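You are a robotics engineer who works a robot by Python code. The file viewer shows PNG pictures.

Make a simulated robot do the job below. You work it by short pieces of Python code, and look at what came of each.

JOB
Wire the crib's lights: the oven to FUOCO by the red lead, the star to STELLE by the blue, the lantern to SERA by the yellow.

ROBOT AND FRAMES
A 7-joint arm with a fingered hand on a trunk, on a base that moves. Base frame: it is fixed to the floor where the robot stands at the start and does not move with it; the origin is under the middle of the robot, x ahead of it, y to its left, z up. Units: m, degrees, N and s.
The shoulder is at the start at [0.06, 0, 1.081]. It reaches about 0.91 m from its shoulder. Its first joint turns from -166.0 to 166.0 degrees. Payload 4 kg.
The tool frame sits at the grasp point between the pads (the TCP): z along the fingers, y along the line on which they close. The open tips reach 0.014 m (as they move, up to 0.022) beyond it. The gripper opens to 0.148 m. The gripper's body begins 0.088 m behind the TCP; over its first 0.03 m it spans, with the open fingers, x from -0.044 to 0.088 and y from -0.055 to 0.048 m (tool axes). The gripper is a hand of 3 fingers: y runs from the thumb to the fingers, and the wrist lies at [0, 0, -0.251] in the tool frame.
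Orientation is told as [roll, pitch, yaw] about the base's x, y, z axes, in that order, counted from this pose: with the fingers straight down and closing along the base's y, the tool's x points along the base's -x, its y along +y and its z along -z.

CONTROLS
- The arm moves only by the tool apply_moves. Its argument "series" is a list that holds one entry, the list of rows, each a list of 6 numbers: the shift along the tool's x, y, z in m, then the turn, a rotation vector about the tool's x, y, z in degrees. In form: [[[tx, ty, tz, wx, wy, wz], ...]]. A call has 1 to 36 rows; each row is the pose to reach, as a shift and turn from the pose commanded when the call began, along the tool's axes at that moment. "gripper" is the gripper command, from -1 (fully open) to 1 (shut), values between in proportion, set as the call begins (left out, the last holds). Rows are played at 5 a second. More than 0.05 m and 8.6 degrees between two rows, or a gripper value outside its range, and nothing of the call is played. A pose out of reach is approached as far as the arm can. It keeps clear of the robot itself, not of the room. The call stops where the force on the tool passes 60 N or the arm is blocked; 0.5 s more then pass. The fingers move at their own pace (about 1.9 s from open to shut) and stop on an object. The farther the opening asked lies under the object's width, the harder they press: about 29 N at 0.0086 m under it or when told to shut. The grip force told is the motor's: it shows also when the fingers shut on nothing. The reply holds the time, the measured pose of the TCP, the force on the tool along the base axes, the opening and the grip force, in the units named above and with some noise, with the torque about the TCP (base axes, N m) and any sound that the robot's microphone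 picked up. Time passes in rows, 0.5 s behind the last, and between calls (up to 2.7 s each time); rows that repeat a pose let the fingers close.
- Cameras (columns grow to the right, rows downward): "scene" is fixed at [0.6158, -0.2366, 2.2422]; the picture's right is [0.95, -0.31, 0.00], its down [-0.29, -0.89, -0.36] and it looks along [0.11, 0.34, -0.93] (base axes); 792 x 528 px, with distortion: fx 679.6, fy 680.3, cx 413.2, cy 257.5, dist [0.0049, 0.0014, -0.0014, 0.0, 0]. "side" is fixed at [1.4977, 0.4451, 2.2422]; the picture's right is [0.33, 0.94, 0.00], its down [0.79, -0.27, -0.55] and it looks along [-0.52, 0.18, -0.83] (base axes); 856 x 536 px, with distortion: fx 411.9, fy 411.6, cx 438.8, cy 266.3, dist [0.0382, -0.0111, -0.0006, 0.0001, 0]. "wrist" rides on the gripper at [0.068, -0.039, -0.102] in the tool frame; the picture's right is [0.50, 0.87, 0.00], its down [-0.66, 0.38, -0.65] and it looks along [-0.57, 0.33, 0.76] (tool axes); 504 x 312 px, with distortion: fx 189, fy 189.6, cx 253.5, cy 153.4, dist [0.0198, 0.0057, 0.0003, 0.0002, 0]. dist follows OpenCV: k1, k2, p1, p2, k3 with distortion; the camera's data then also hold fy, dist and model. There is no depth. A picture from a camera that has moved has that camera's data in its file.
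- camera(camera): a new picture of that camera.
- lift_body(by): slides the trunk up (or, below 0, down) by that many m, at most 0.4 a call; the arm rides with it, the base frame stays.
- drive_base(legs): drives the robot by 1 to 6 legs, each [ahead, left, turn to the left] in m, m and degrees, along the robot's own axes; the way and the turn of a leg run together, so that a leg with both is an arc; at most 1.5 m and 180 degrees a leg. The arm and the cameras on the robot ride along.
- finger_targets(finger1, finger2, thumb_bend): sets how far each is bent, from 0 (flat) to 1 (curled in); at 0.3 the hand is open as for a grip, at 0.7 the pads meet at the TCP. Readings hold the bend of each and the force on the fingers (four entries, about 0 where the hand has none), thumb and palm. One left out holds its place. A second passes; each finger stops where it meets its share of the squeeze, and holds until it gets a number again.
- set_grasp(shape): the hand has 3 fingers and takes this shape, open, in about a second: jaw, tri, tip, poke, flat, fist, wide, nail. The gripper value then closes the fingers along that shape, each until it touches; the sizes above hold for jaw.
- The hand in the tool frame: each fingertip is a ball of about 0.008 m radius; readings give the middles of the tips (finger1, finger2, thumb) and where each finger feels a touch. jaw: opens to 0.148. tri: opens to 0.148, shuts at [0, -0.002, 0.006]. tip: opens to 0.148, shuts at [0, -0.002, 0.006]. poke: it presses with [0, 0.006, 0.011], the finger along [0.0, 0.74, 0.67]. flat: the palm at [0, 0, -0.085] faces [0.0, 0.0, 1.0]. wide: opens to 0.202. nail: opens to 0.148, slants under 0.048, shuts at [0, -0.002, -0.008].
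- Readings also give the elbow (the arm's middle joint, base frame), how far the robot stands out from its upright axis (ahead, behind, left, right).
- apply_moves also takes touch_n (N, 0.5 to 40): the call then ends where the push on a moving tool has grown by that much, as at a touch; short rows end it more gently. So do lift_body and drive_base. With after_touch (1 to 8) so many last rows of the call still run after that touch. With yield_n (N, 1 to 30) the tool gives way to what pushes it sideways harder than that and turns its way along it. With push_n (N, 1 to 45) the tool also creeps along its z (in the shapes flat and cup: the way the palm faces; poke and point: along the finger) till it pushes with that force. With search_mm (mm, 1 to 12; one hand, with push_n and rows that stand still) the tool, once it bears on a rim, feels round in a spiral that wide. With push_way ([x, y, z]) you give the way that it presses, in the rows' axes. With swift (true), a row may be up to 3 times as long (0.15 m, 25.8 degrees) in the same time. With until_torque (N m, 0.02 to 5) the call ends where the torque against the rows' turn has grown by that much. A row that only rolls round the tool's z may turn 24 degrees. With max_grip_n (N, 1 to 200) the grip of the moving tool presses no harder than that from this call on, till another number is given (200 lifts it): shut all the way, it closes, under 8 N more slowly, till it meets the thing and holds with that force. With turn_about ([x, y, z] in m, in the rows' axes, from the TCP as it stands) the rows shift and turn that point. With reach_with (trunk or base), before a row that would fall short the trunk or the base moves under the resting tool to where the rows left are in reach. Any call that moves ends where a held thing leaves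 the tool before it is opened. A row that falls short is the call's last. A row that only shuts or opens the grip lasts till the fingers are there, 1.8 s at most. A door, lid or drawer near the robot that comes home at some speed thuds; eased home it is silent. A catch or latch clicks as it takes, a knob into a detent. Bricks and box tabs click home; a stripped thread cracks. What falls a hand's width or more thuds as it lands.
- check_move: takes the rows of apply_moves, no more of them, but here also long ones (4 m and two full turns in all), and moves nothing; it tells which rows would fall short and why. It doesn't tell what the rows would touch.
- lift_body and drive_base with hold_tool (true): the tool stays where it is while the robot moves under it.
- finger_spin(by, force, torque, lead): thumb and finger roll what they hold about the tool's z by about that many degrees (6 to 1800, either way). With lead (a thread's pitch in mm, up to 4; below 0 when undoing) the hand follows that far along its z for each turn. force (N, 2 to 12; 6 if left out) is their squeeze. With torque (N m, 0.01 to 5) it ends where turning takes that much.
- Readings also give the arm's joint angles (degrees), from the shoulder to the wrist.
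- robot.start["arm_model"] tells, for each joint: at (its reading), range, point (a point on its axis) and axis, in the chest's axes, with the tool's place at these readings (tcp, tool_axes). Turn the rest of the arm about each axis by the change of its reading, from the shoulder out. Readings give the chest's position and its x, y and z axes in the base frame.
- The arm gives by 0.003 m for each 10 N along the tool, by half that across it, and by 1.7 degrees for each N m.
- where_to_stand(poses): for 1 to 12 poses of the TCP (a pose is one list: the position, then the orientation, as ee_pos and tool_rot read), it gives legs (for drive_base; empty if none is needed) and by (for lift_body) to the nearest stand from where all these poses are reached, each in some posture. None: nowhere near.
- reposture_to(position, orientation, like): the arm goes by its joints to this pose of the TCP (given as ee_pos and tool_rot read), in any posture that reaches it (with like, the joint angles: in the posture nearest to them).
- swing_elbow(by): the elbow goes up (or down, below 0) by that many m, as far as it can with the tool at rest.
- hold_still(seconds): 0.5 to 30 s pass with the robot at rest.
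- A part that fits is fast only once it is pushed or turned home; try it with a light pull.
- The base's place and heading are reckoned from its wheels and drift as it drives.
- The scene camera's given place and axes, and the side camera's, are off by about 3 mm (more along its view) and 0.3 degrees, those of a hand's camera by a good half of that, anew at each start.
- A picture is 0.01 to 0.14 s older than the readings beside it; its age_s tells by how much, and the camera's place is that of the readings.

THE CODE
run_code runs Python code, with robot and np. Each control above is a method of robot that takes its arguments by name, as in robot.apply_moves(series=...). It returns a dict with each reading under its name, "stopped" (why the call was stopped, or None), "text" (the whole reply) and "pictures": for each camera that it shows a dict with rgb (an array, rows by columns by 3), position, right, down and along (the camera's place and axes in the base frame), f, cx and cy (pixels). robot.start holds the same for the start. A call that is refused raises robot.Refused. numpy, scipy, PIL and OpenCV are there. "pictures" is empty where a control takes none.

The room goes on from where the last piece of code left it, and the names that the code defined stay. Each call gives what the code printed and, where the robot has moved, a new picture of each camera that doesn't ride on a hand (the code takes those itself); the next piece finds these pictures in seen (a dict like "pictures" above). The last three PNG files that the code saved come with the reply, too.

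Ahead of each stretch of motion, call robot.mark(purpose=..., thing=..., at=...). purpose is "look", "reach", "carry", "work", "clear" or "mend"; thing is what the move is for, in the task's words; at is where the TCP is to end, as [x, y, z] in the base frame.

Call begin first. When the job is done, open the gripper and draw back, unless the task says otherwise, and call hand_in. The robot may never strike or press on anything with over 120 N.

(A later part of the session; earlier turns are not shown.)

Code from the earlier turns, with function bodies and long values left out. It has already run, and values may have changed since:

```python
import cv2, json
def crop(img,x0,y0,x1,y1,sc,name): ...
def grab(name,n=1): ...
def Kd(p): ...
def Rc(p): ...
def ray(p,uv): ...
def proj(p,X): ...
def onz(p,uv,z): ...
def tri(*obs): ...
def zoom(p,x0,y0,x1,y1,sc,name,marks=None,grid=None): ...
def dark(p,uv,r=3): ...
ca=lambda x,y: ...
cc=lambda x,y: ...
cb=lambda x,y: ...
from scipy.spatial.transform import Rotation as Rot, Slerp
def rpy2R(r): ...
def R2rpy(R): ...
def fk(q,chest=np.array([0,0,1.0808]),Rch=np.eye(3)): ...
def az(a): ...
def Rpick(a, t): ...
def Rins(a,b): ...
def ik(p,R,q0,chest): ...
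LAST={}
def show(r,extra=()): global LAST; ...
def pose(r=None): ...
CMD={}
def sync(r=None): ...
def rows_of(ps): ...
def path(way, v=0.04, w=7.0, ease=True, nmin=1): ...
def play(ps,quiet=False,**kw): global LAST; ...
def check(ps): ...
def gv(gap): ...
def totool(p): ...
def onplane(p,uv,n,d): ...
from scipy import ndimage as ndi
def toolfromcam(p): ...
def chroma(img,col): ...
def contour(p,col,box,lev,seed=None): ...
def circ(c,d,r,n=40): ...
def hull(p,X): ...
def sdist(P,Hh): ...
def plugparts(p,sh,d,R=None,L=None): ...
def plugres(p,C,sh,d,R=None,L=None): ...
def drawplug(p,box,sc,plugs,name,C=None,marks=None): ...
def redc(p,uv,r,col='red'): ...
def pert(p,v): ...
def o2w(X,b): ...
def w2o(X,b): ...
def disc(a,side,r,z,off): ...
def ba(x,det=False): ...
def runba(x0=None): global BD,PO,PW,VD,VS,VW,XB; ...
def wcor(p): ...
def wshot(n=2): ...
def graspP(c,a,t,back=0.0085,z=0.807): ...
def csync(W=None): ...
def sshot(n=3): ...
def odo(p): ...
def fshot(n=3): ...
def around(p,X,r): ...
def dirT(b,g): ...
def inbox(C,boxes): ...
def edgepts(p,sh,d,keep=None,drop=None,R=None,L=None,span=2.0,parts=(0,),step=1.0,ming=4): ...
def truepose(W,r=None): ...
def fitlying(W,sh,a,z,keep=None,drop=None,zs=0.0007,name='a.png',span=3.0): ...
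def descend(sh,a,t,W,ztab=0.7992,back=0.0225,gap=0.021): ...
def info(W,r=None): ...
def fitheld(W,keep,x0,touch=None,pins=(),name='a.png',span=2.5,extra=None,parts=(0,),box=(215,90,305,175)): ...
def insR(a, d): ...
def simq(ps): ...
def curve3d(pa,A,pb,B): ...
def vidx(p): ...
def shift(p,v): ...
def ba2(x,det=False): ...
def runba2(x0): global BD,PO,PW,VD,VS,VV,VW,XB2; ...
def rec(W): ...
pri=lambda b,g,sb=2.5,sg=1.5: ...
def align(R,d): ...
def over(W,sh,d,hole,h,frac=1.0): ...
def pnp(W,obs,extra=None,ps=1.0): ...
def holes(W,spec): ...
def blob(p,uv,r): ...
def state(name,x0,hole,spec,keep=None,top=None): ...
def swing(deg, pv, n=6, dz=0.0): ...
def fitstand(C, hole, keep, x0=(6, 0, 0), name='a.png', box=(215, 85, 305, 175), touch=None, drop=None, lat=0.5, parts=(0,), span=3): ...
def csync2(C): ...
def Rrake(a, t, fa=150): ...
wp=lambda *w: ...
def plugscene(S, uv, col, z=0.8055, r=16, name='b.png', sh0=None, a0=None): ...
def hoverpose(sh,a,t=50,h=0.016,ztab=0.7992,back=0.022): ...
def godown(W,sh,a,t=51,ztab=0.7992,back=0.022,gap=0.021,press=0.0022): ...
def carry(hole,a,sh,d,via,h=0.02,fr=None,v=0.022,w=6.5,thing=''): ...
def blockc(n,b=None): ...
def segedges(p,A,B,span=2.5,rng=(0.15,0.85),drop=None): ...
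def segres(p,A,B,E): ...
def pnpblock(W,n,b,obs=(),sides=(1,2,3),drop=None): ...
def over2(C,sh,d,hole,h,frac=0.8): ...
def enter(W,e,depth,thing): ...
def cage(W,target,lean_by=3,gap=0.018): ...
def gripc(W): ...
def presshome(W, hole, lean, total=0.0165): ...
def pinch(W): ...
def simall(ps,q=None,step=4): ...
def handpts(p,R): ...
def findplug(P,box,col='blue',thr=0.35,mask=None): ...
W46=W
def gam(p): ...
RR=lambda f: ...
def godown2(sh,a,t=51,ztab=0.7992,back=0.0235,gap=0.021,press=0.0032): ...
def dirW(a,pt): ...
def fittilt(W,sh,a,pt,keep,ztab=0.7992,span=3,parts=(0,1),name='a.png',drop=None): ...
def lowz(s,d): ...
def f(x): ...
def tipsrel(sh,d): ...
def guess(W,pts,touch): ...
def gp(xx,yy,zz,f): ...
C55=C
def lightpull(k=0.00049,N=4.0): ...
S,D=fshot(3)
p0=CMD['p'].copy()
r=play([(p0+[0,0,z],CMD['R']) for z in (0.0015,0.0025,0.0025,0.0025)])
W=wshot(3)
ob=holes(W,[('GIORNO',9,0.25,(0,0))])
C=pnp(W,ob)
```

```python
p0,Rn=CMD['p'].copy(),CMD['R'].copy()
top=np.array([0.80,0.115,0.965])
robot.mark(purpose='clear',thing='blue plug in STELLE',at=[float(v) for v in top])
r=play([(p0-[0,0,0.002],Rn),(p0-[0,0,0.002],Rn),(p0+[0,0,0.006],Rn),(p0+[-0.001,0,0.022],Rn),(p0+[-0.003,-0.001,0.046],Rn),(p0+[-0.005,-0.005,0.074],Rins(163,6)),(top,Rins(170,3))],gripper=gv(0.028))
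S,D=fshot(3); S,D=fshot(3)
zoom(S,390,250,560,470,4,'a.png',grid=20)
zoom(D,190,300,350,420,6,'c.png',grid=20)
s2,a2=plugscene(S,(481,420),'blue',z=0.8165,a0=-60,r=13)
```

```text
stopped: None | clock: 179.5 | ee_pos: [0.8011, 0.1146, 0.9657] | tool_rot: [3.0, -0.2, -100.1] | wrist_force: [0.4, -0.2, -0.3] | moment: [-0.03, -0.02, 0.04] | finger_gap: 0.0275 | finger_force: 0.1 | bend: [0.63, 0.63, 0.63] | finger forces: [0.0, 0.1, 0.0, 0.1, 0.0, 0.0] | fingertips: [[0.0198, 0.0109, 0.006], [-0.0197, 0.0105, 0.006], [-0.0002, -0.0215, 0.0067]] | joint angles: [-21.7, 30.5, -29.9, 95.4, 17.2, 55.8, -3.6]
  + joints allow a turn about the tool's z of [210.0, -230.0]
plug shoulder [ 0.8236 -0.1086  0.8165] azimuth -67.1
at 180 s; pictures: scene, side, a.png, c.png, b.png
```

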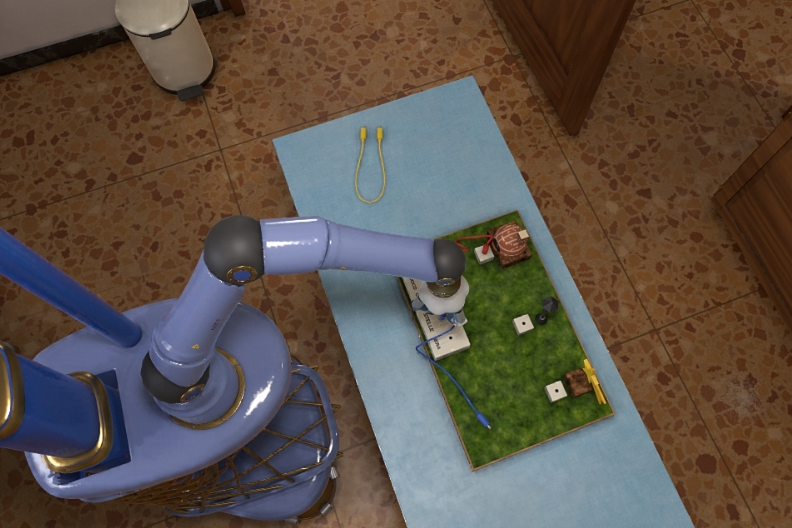

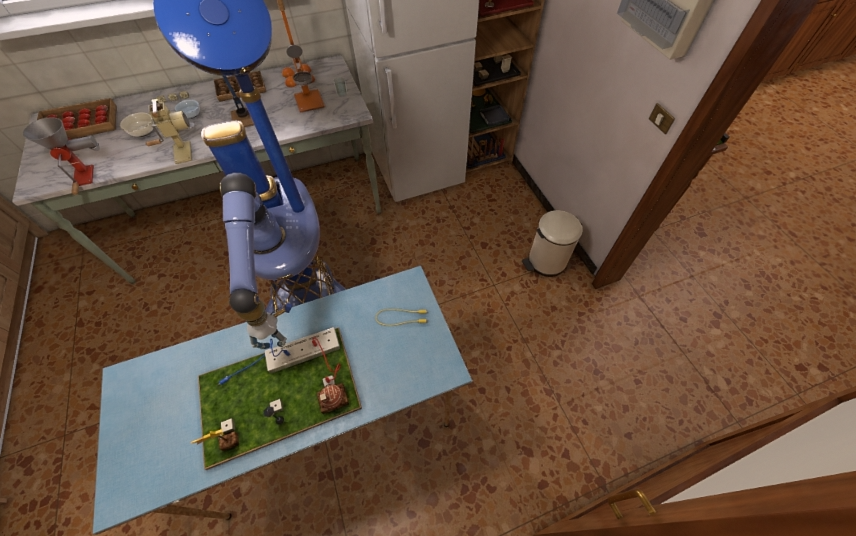

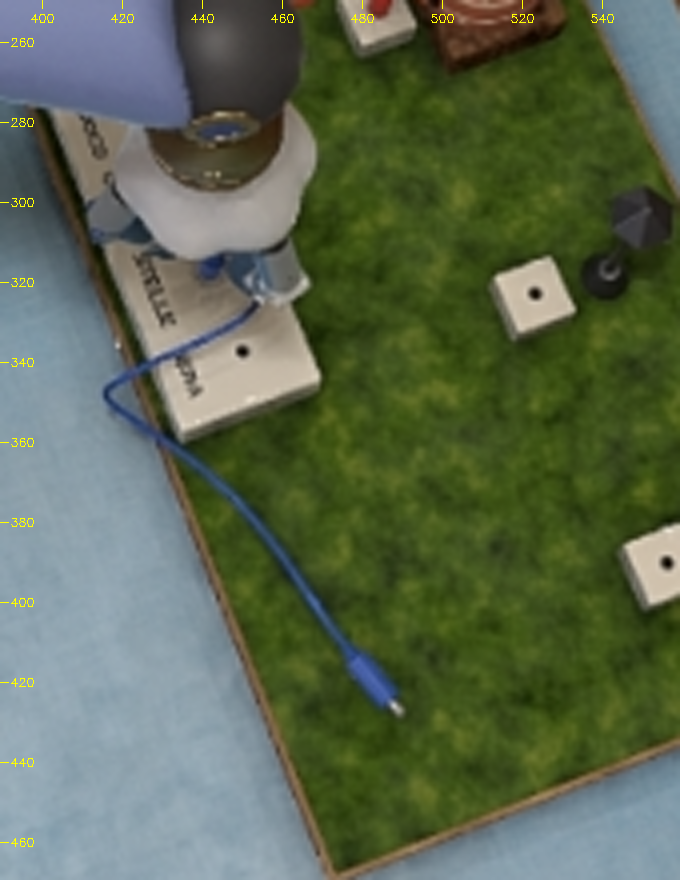

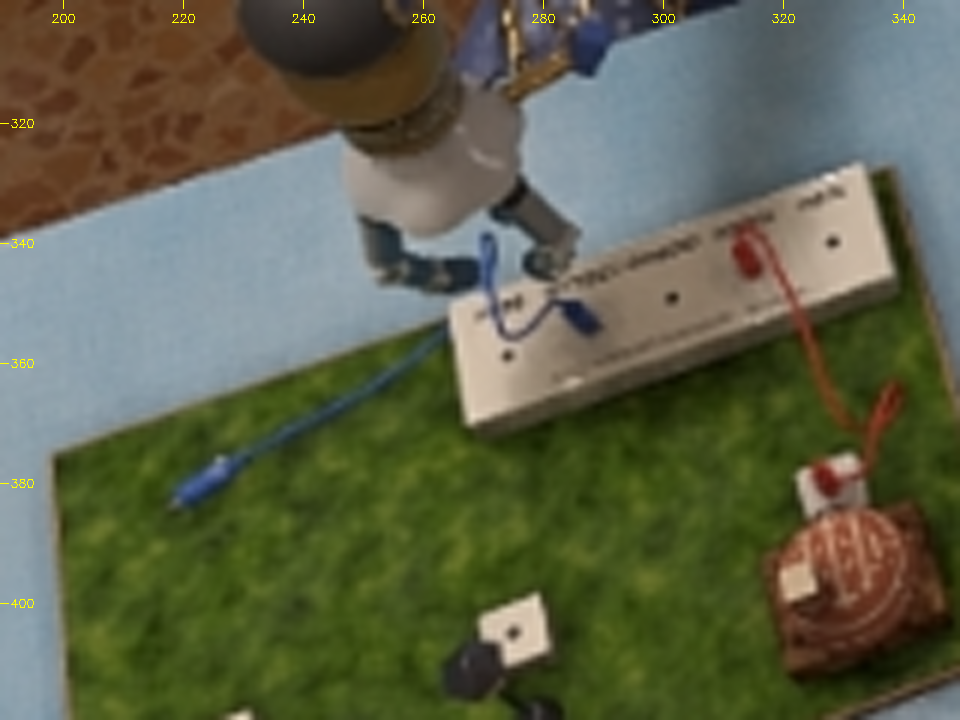

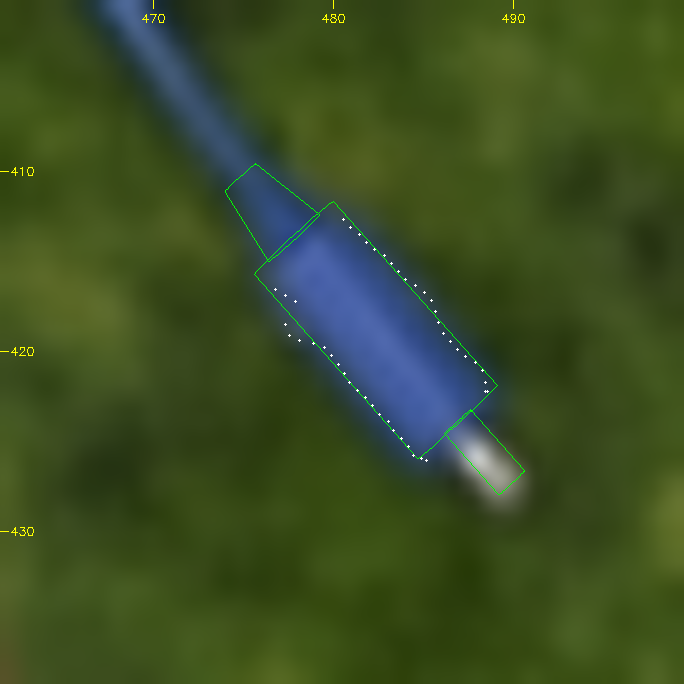

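```python
def cen(P,uv,col,r=7,frac=0.55):
    x,y=int(uv[0]),int(uv[1]); c=chroma(P['rgb'],col)[y-r:y+r+1,x-r:x+r+1]; c=cv2.resize(c,None,fx=6,fy=6,interpolation=cv2.INTER_CUBIC); lo=np.median(c)
    m=c>lo+frac*(np.percentile(c,98)-lo); dt=ndi.distance_transform_edt(m); core=dt>0.62*dt.max(); yy,xx=np.nonzero(core); return np.array([(xx.mean()+.5)/6-.5+x-r,(yy.mean()+.5)/6-.5+y-r])
u1=cen(S,(482,419),'blue',11); u2=cen(D,(223,380),'blue',8); print(u1,u2,tri((S,u1),(D,u2)))
sD,aD=plugscene(D,(223,380),'blue',z=0.8165,a0=-68,r=8,name='c.png')
W=wshot(2); csync(W); zoom(W,0,0,504,312,2,'a.png',marks=[proj(W,PO['STELLE']+[0,0,z])[0] for z in (0,0.0273)])
ZL=0.8105; s2=np.array([0.8237,-0.1095,ZL+0.0062]); a2=-68.5
g,Rp=hoverpose(s2,a2,51,h=0.018,ztab=ZL,back=0.023)
sl=Slerp([0,1],Rot.from_matrix([CMD['R'],Rp])); RR=lambda f:sl(f).as_matrix()
ps=path([((0.805,0.03,0.965),RR(.4)),((0.813,-0.065,0.915),RR(.85)),(g+[0,0,0.02],Rp),(g,Rp)],v=0.025,w=8)
print(len(ps)); check(ps); simall(ps)
for i in range(3,len(ps),4): handpts(*ps[i])
```

```text
[482.50744435 419.23019659] [223.77645503 379.85185185] (array([ 0.8173044 , -0.09705177,  0.82189463]), [0.00039281504700430244, 0.0003928150470043843])
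plug shoulder [ 0.832  -0.1195  0.8165] azimuth -42.1
20
every row is in reach
fingertips at the last pose, as now bent (base frame): [[0.797, -0.095, 0.834], [0.833, -0.081, 0.834], [0.823, -0.107, 0.86]]
3 [0.802 0.073 0.966] [-20.  35. -29.  88.   6.  62. -20.] 0.0
7 [0.805 0.024 0.965] [-20.  38. -29.  87.  -8.  62. -38.] 0.0
11 [ 0.809 -0.026  0.946] [-21.  40. -30.  94. -23.  51. -53.] 0.0
15 [ 0.814 -0.071  0.908] [-25.  45. -36. 104. -43.  32. -58.] 0.0
19 [ 0.816 -0.089  0.847] [-32.  60. -46. 109. -54.  14. -50.] 0.0
{'cam': [0.755, 0.15, 1.058], 'k1': [0.827, 0.142, 0.997], 'k2': [0.851, 0.036, 1.016], 'kt': [0.741, 0.068, 1.016], 'palm': [0.807, 0.09, 1.052], 'wrist': [0.816, 0.12, 1.212]}
{'cam': [0.74, 0.094, 1.051], 'k1': [0.801, 0.102, 0.98], 'k2': [0.871, 0.022, 1.009], 'kt': [0.759, 0.007, 1.026], 'palm': [0.812, 0.06, 1.045], 'wrist': [0.825, 0.127, 1.193]}
{'cam': [0.731, 0.029, 1.033], 'k1': [0.773, 0.045, 0.95], 'k2': [0.874, 0.009, 0.977], 'kt': [0.783, -0.046, 1.018], 'palm': [0.809, 0.027, 1.017], 'wrist': [0.808, 0.124, 1.148]}
{'cam': [0.729, -0.035, 0.999], 'k1': [0.751, -0.022, 0.908], 'k2': [0.859, -0.007, 0.92], 'kt': [0.807, -0.084, 0.986], 'palm': [0.798, -0.009, 0.969], 'wrist': [0.77, 0.107, 1.08]}
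{'cam': [0.732, -0.063, 0.941], 'k1': [0.743, -0.056, 0.848], 'k2': [0.846, -0.016, 0.848], 'kt': [0.818, -0.094, 0.925], 'palm': [0.79, -0.025, 0.902], 'wrist': [0.744, 0.093, 1.005]}
at 180 s; pictures: scene, side, c.png, a.png
```

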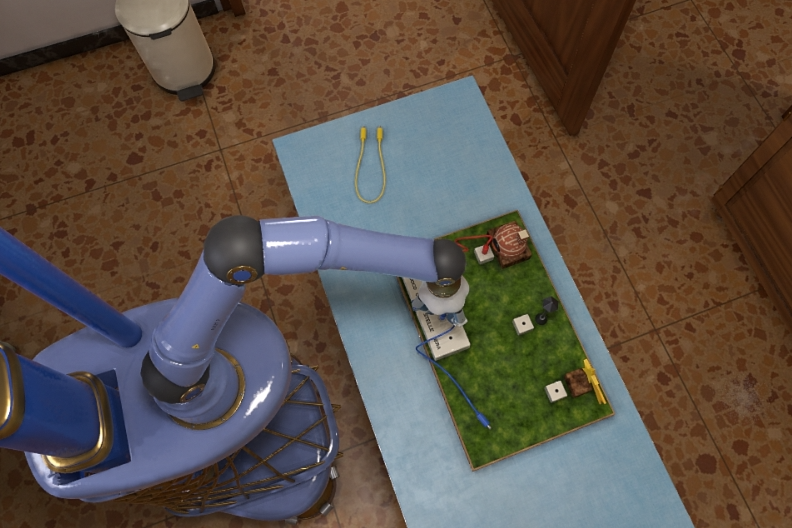

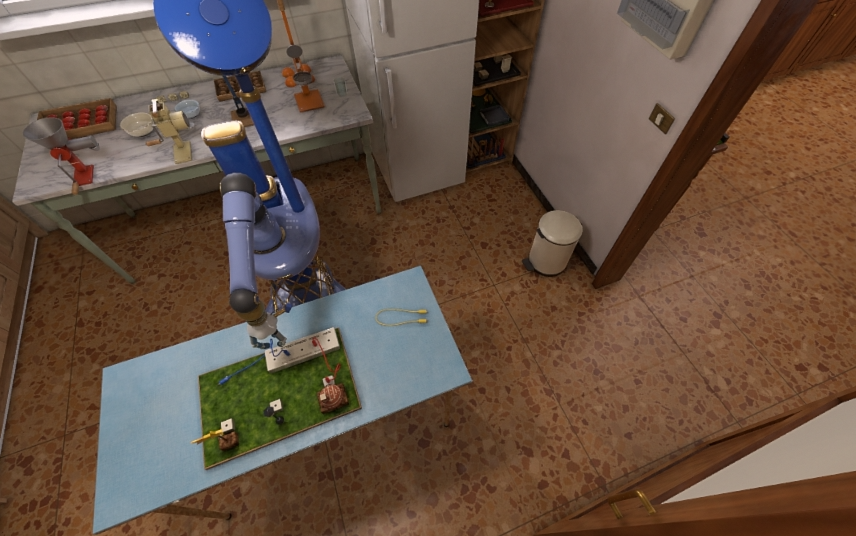

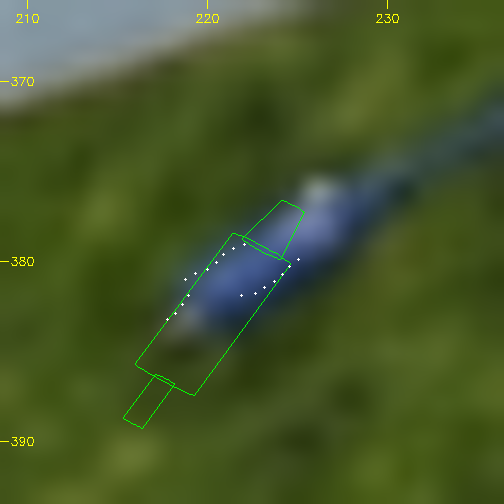

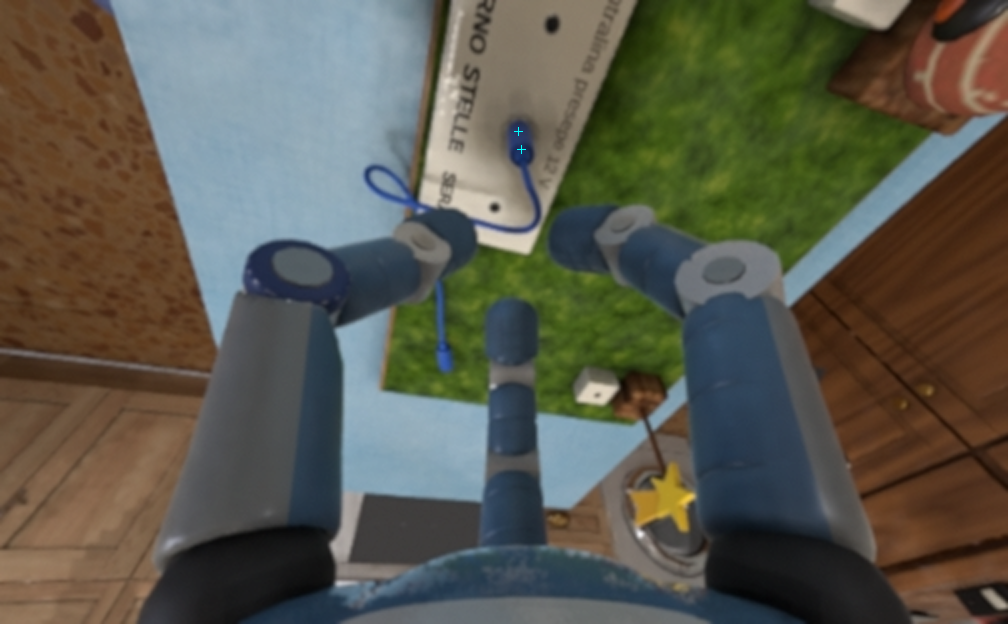

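```python
ZL=0.813; s2=np.array([0.8232,-0.1098,ZL+0.0062]); a2=-68.5
g,Rp=hoverpose(s2,a2,51,h=0.017,ztab=ZL,back=0.023)
sl=Slerp([0,1],Rot.from_matrix([CMD['R'],Rp])); RR=lambda f:sl(f).as_matrix()
ps=path([((0.805,0.03,0.965),RR(.4)),((0.813,-0.065,0.915),RR(.85)),(g+[0,0,0.02],Rp),(g,Rp)],v=0.025,w=8)
robot.mark(purpose='reach',thing='second blue plug',at=[float(v) for v in g-[0,0,0.017]])
r=play(ps,gripper=gv(0.024))
W=wshot(4); W60=W; info(W)
S,D=fshot(3)
zoom(gam(W),190,60,350,220,6,'b.png',grid=10)
zoom(S,420,330,560,480,5,'c.png',grid=20)
sw,aw=fitlying(gam(W),s2,a2,ZL+0.0062,keep=[(240,95,275,140),(260,138,290,160)],span=4,zs=0.002)
```

```text
stopped: None | clock: 184.0 | ee_pos: [0.8156, -0.0903, 0.8481] | tool_rot: [-51.0, 0.0, 21.4] | wrist_force: [-0.7, 0.2, 0.5] | moment: [-0.03, 0.02, -0.01] | finger_gap: 0.025 | finger_force: 0.1 | bend: [0.64, 0.64, 0.63] | finger forces: [0.0, 0.0, 0.0, 0.1, 0.0, 0.0] | fingertips: [[0.0173, 0.0096, 0.0059], [-0.017, 0.01, 0.0055], [0.0002, -0.0203, 0.0062]] | joint angles: [-31.9, 59.5, -46.5, 108.9, -53.8, 13.2, -50.8]
  + joints allow a turn about the tool's z of [330.0, -140.0]
cam tool [ 0.8151 -0.0899  0.8465] [-5.100e+01  3.000e-02  2.143e+01] tips [[0.7985, -0.0949, 0.8353], [0.8302, -0.0818, 0.8353], [0.8213, -0.1064, 0.8584]]
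lying [ 818.2 -108.8  827.4  -70.3] 0.35 57
at 184 s; pictures: scene, side, b.png, c.png, a.png
```

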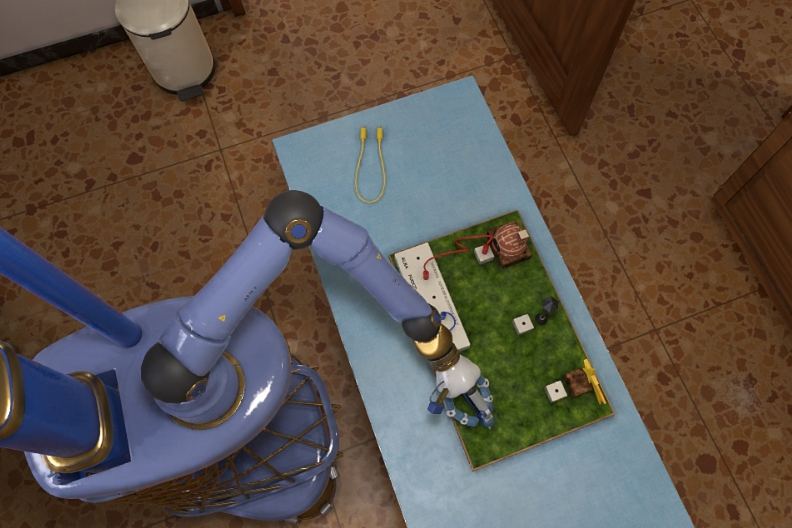

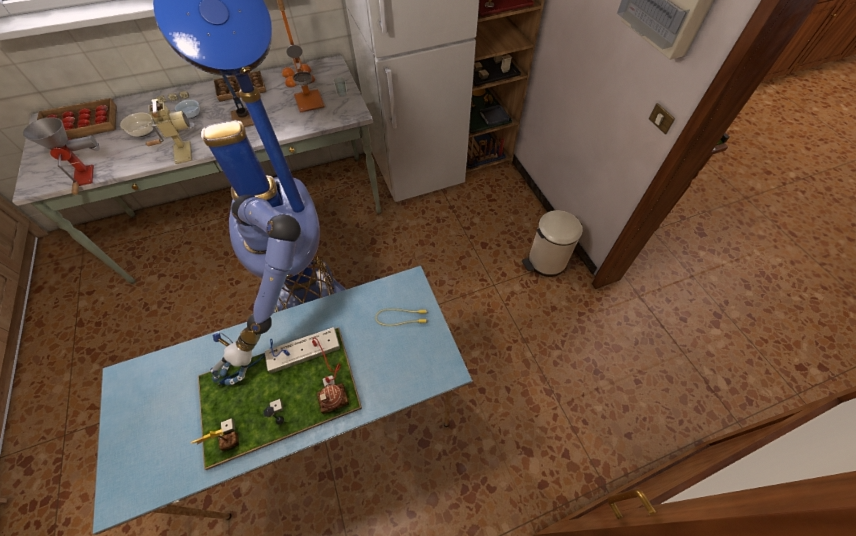

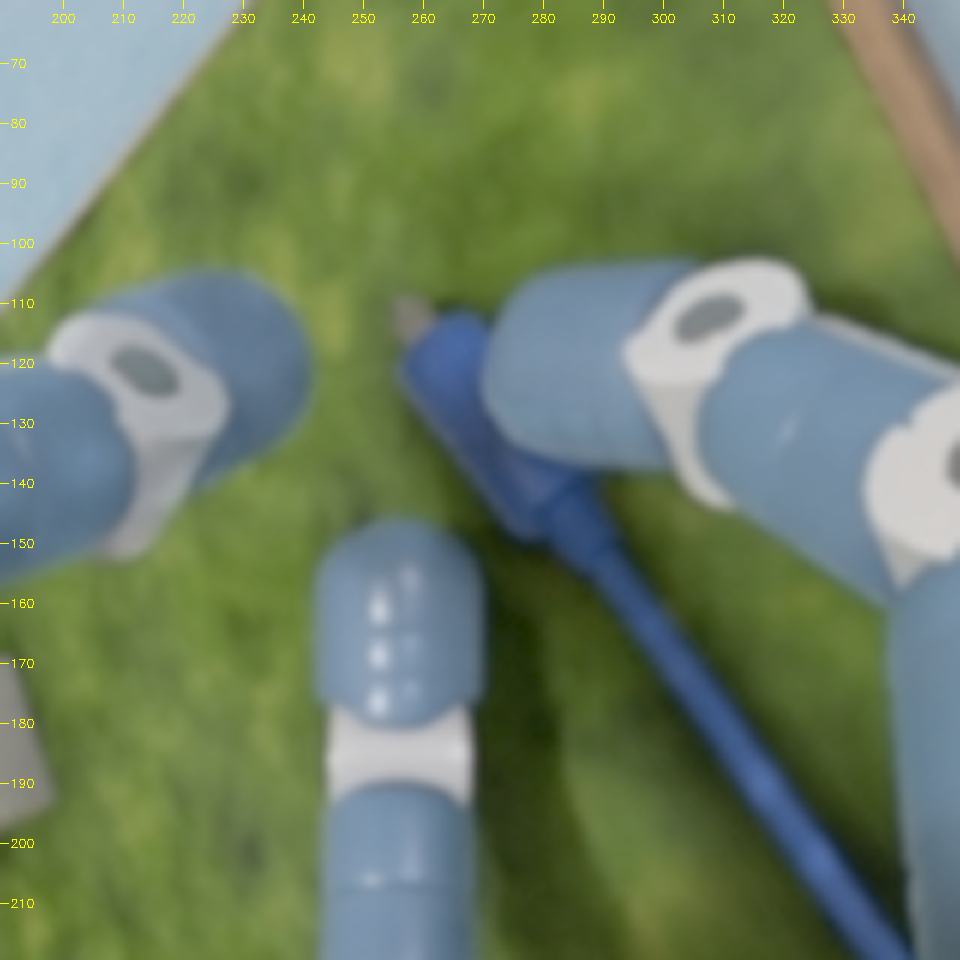

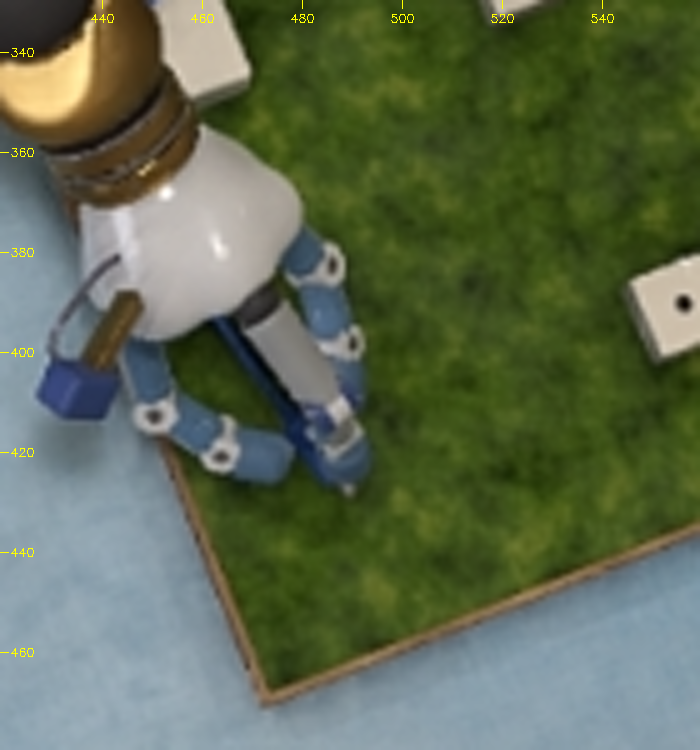

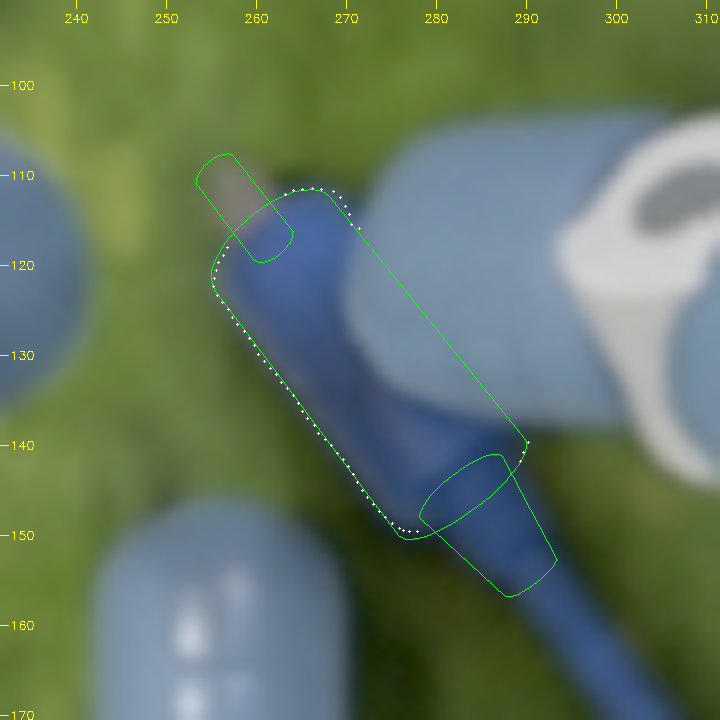

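```python
ZL=0.8152
sw,aw=fitlying(W,[0.8226,-0.111,0.8214],-70,0.8214,keep=[(240,95,271,118),(240,118,270,140),(266,138,283,158)],span=2,zs=0.0002)
csync(W); g,Rp=hoverpose(sw,aw,51,0,ztab=ZL,back=0.0235); print(g-CMD['p'])
ps=[(g+[0,0,z]+(CMD['p']-g)*[u,u,0],Rp) for z,u in ((0.0105,0.3),(0.007,0),(0.0035,0),(0.001,0),(-0.001,0),(-0.003,0),(-0.003,0))]
r=play(ps,gripper=gv(0.021),touch_n=12); W=wshot(3); W61=W; info(W)
zoom(gam(W),190,60,350,220,6,'b.png',grid=10)
sw2,aw2=fitlying(W,sw,aw,0.8214,keep=[(235,95,262,118),(235,118,258,140),(258,145,272,158)],span=3,zs=0.0003)
```

```text
lying [ 822.6 -111.   821.4  -70.8] 0.36 50
[ 4.02136674e-05  4.46556473e-04 -1.31932717e-02]
stopped: None | clock: 185.9 | ee_pos: [0.8159, -0.0892, 0.8333] | tool_rot: [-50.8, -0.1, 19.4] | wrist_force: [-0.1, 1.0, 4.8] | moment: [0.04, 0.02, 0.0] | finger_gap: 0.0212 | finger_force: 0.1 | bend: [0.65, 0.65, 0.64] | finger forces: [2.8, 3.1, 0.1, 0.0, 0.0, 0.1] | fingertips: [[0.0157, 0.0066, 0.0049], [-0.0162, 0.0074, 0.0046], [0.0003, -0.0176, 0.0061]] | joint angles: [-30.5, 61.1, -44.2, 106.7, -52.1, 15.6, -50.2]
  + touch [[0.0196, 0.0138, 0.0106], [-0.0198, 0.0136, 0.011], None]
  + joints allow a turn about the tool's z of [330.0, -140.0]
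cam tool [ 0.8165 -0.0891  0.832 ] [-5.104e+01 -5.000e-02  1.937e+01] tips [[0.8016, -0.094, 0.8238], [0.8315, -0.0827, 0.8234], [0.8215, -0.1041, 0.8419]]
touch world [[0.7979, -0.0952, 0.8146], [0.8352, -0.0826, 0.8146], None]
lying [ 822.1 -110.8  821.4  -73.6] 0.58 50
at 186 s; pictures: scene, side, b.png, a.png
```

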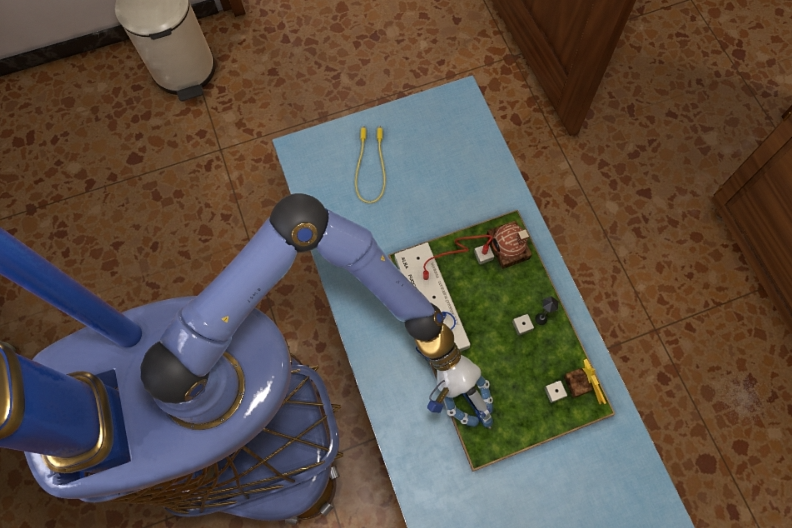

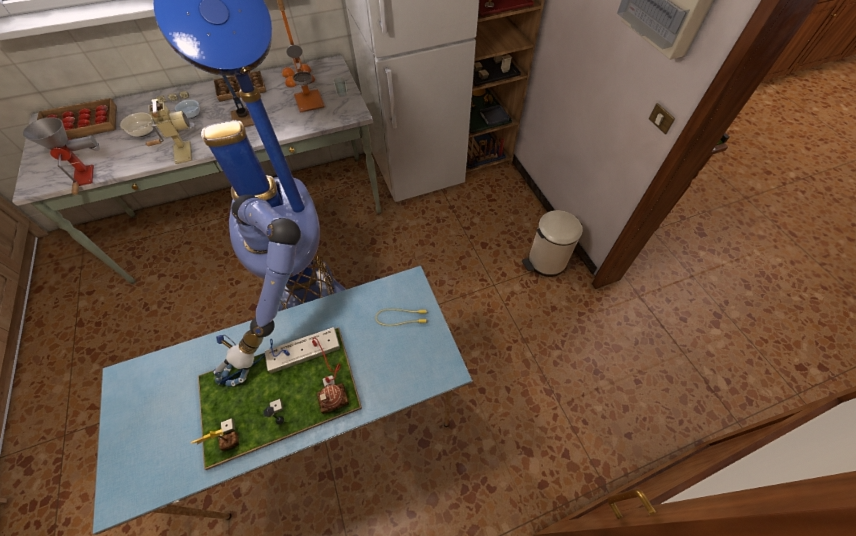

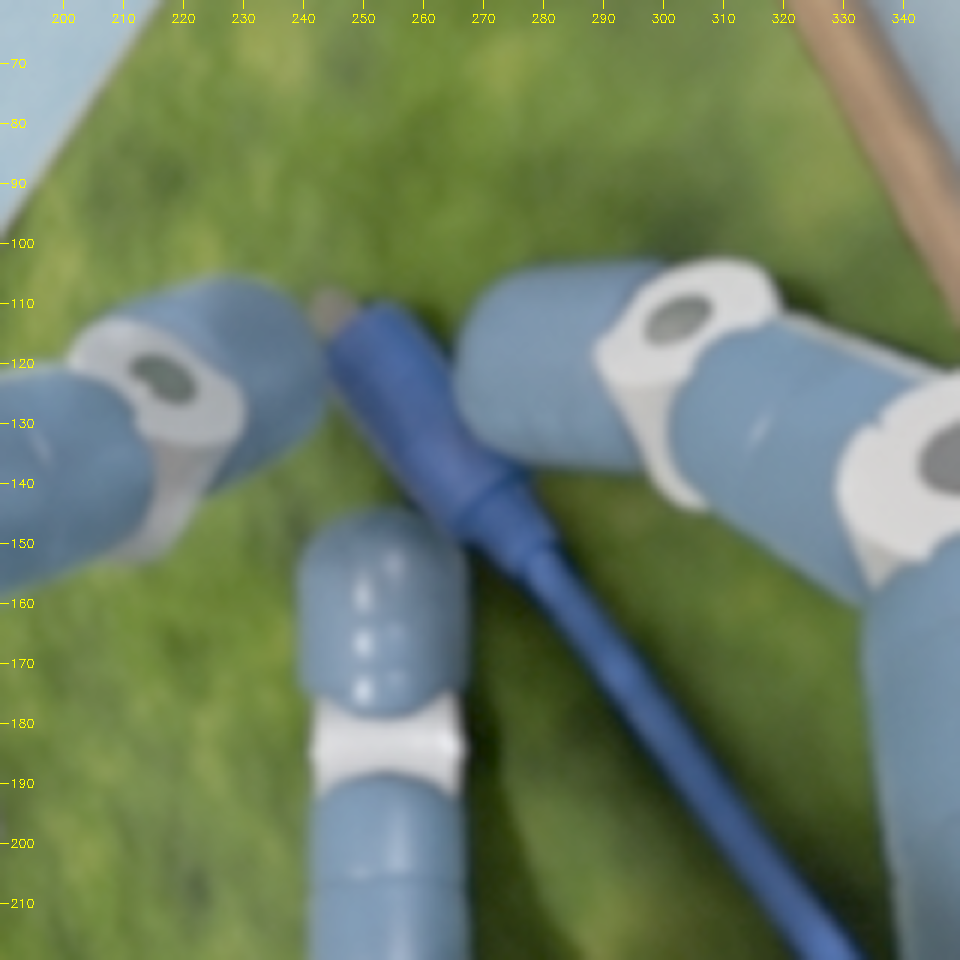

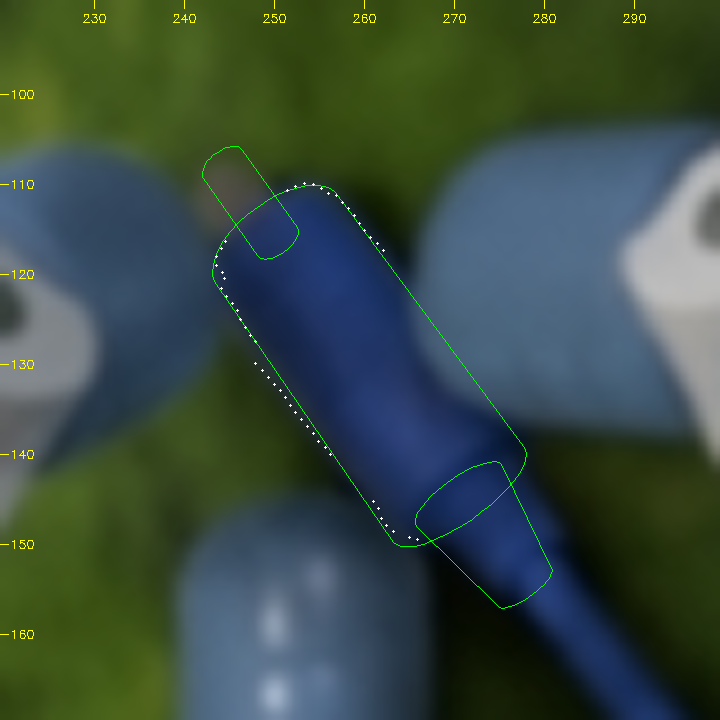

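```python
W=pinch(W); W62=W
x=guess(W,[(0.008,(242,110)),(0,(247,117)),(-0.0273,(268,146))],LAST['touch'])
K9=[(245,105,257,119),(238,122,254,140),(258,146,272,158),(272,142,284,155)]
sh,d,x=fitheld(W,K9,x,LAST['touch'],extra=pri(39,0),parts=(0,1),span=2.5); tipsrel(sh,d)
sh62,d62,x62=sh,d,x
drawplug(gam(totool(W)),(215,90,305,175),11,[(sh,d)],'b.png',None)
```

```text
stopped: None | clock: 186.8 | ee_pos: [0.8165, -0.0906, 0.8311] | tool_rot: [-50.9, 0.0, 19.5] | wrist_force: [-0.7, -0.3, 0.3] | moment: [0.02, 0.04, -0.02] | finger_gap: 0.0101 | finger_force: 6.4 | bend: [0.69, 0.68, 0.64] | finger forces: [6.8, 6.6, 0.0, 0.0, 0.0, 0.1] | fingertips: [[0.0118, 0.004, 0.0043], [-0.0117, 0.004, 0.004], [0.0003, -0.0176, 0.0061]] | joint angles: [-30.4, 61.3, -44.2, 106.7, -52.1, 15.4, -50.2]
  + mean force [0.05, 0.02, 1.28]
  + touch [[0.0055, 0.0055, 0.0051], [-0.0059, 0.0048, 0.0056], None]
cam tool [ 0.8176 -0.0893  0.8311] [-5.104e+01 -3.000e-02  1.935e+01] tips [[0.8068, -0.094, 0.8253], [0.8288, -0.0859, 0.8255], [0.8226, -0.1043, 0.841]]
touch world [[0.8126, -0.0916, 0.8236], [0.8236, -0.0886, 0.8239], None]
guess [ 0.9 -7.7 22.2 39.1  2.5] 0.77
held [ 0.7 -8.1 22.6 39.   0.3] sd [0.4 0.4 0.8 1.4 0.9] cost 12.8 n 49 touch from shoulder [22.1, 21.3] pin tip [  0.7 -13.7  29.6]
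along 21.7 n -2.1 | along 22.1 n -2.3 | along 6.8 n -17.8 |
at 187 s; pictures: scene, side, a.png, b.png
```

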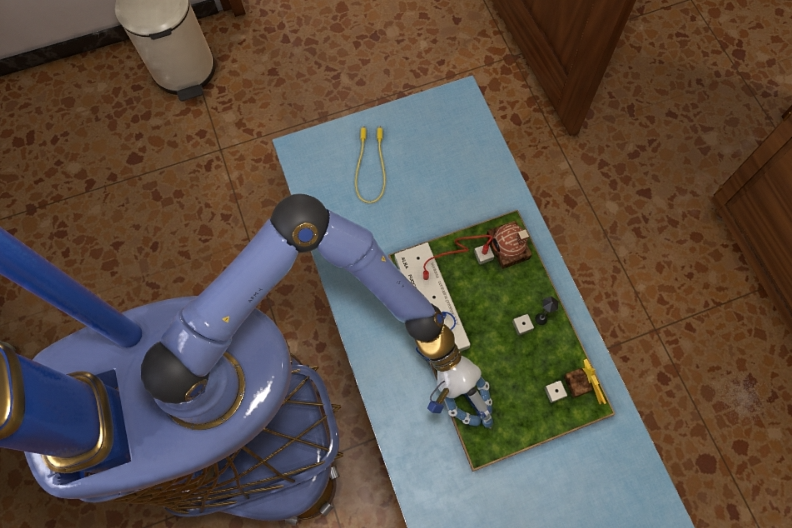

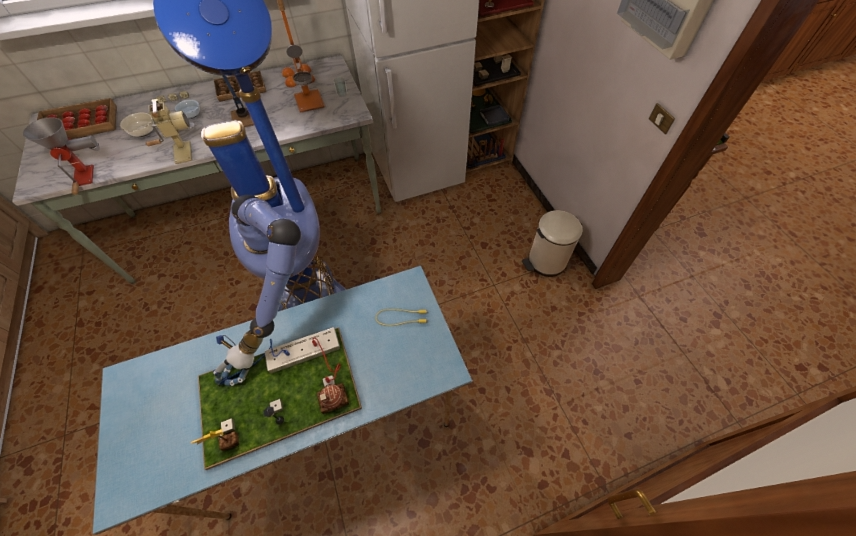

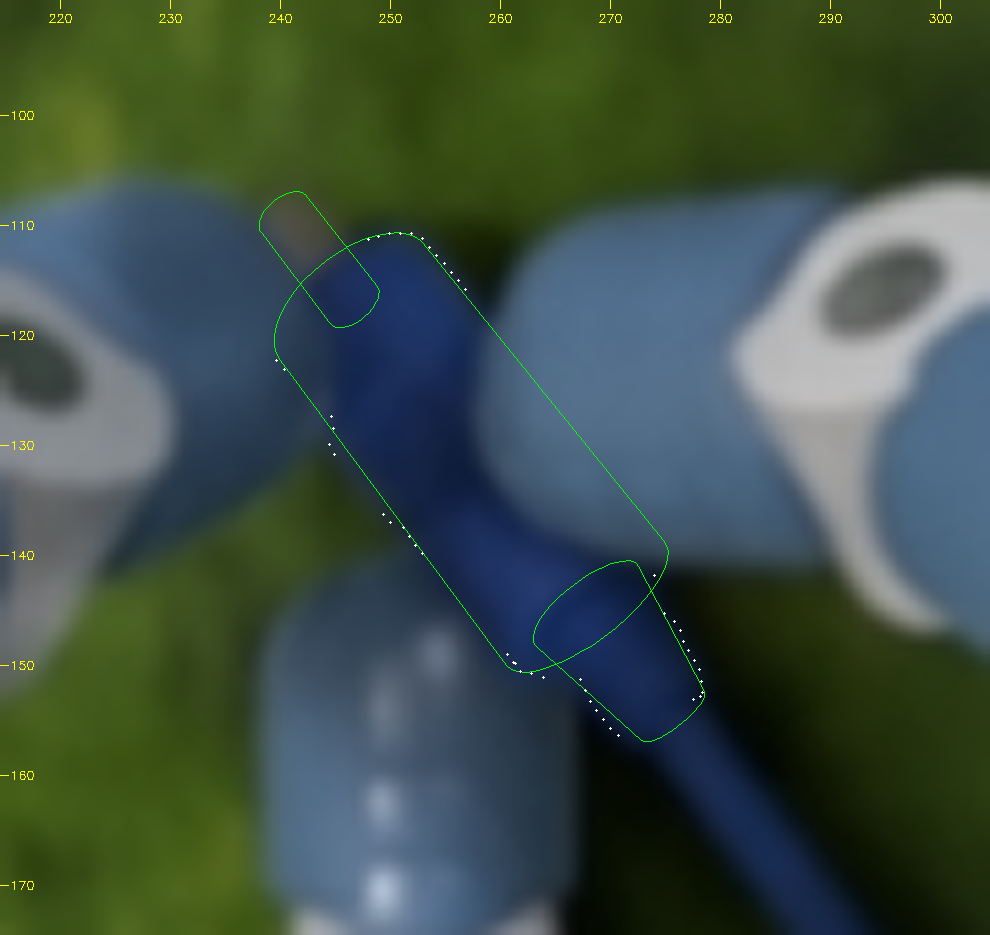

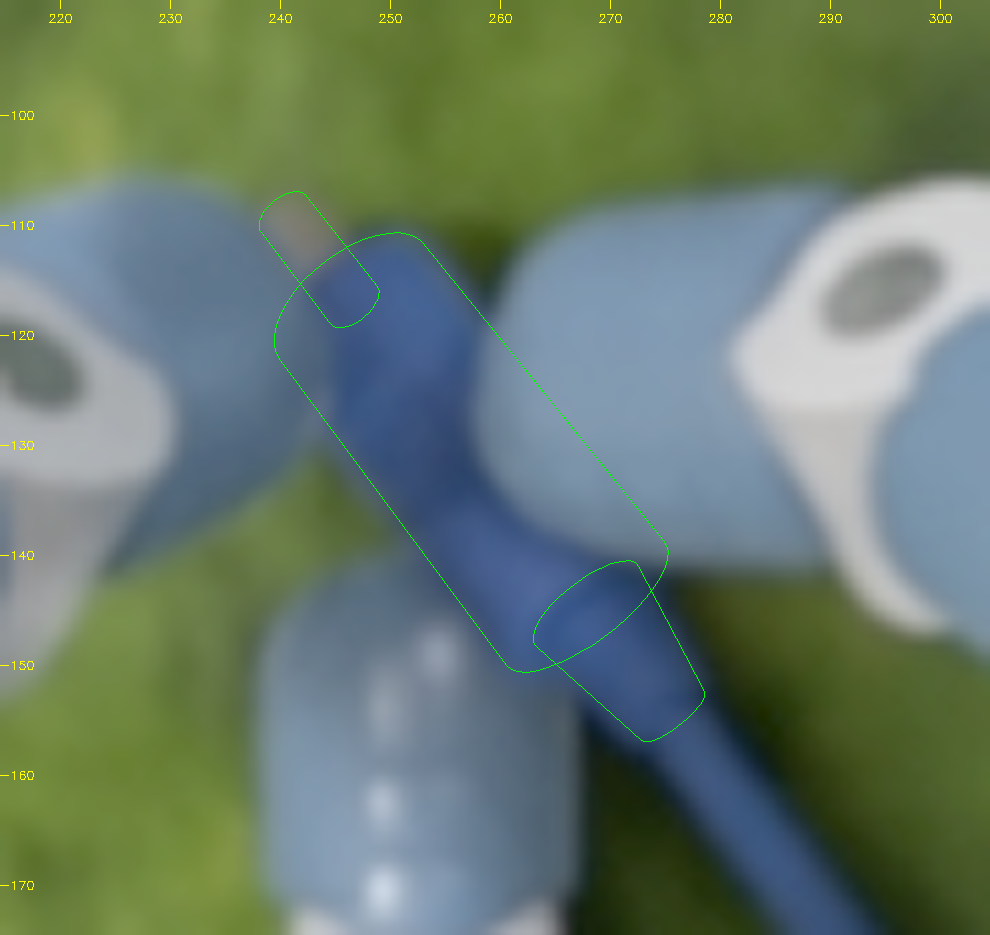

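```python
S,D=fshot(3)
zoom(gam(S),535,345,625,420,11,'a.png',grid=5)
zoom(gam(D),182,408,250,458,14,'b.png',grid=5)
zoom(gam(W46),275,140,345,205,14,'c.png',grid=5)
```

```text
at 187 s; pictures: a.png, b.png, c.png
```

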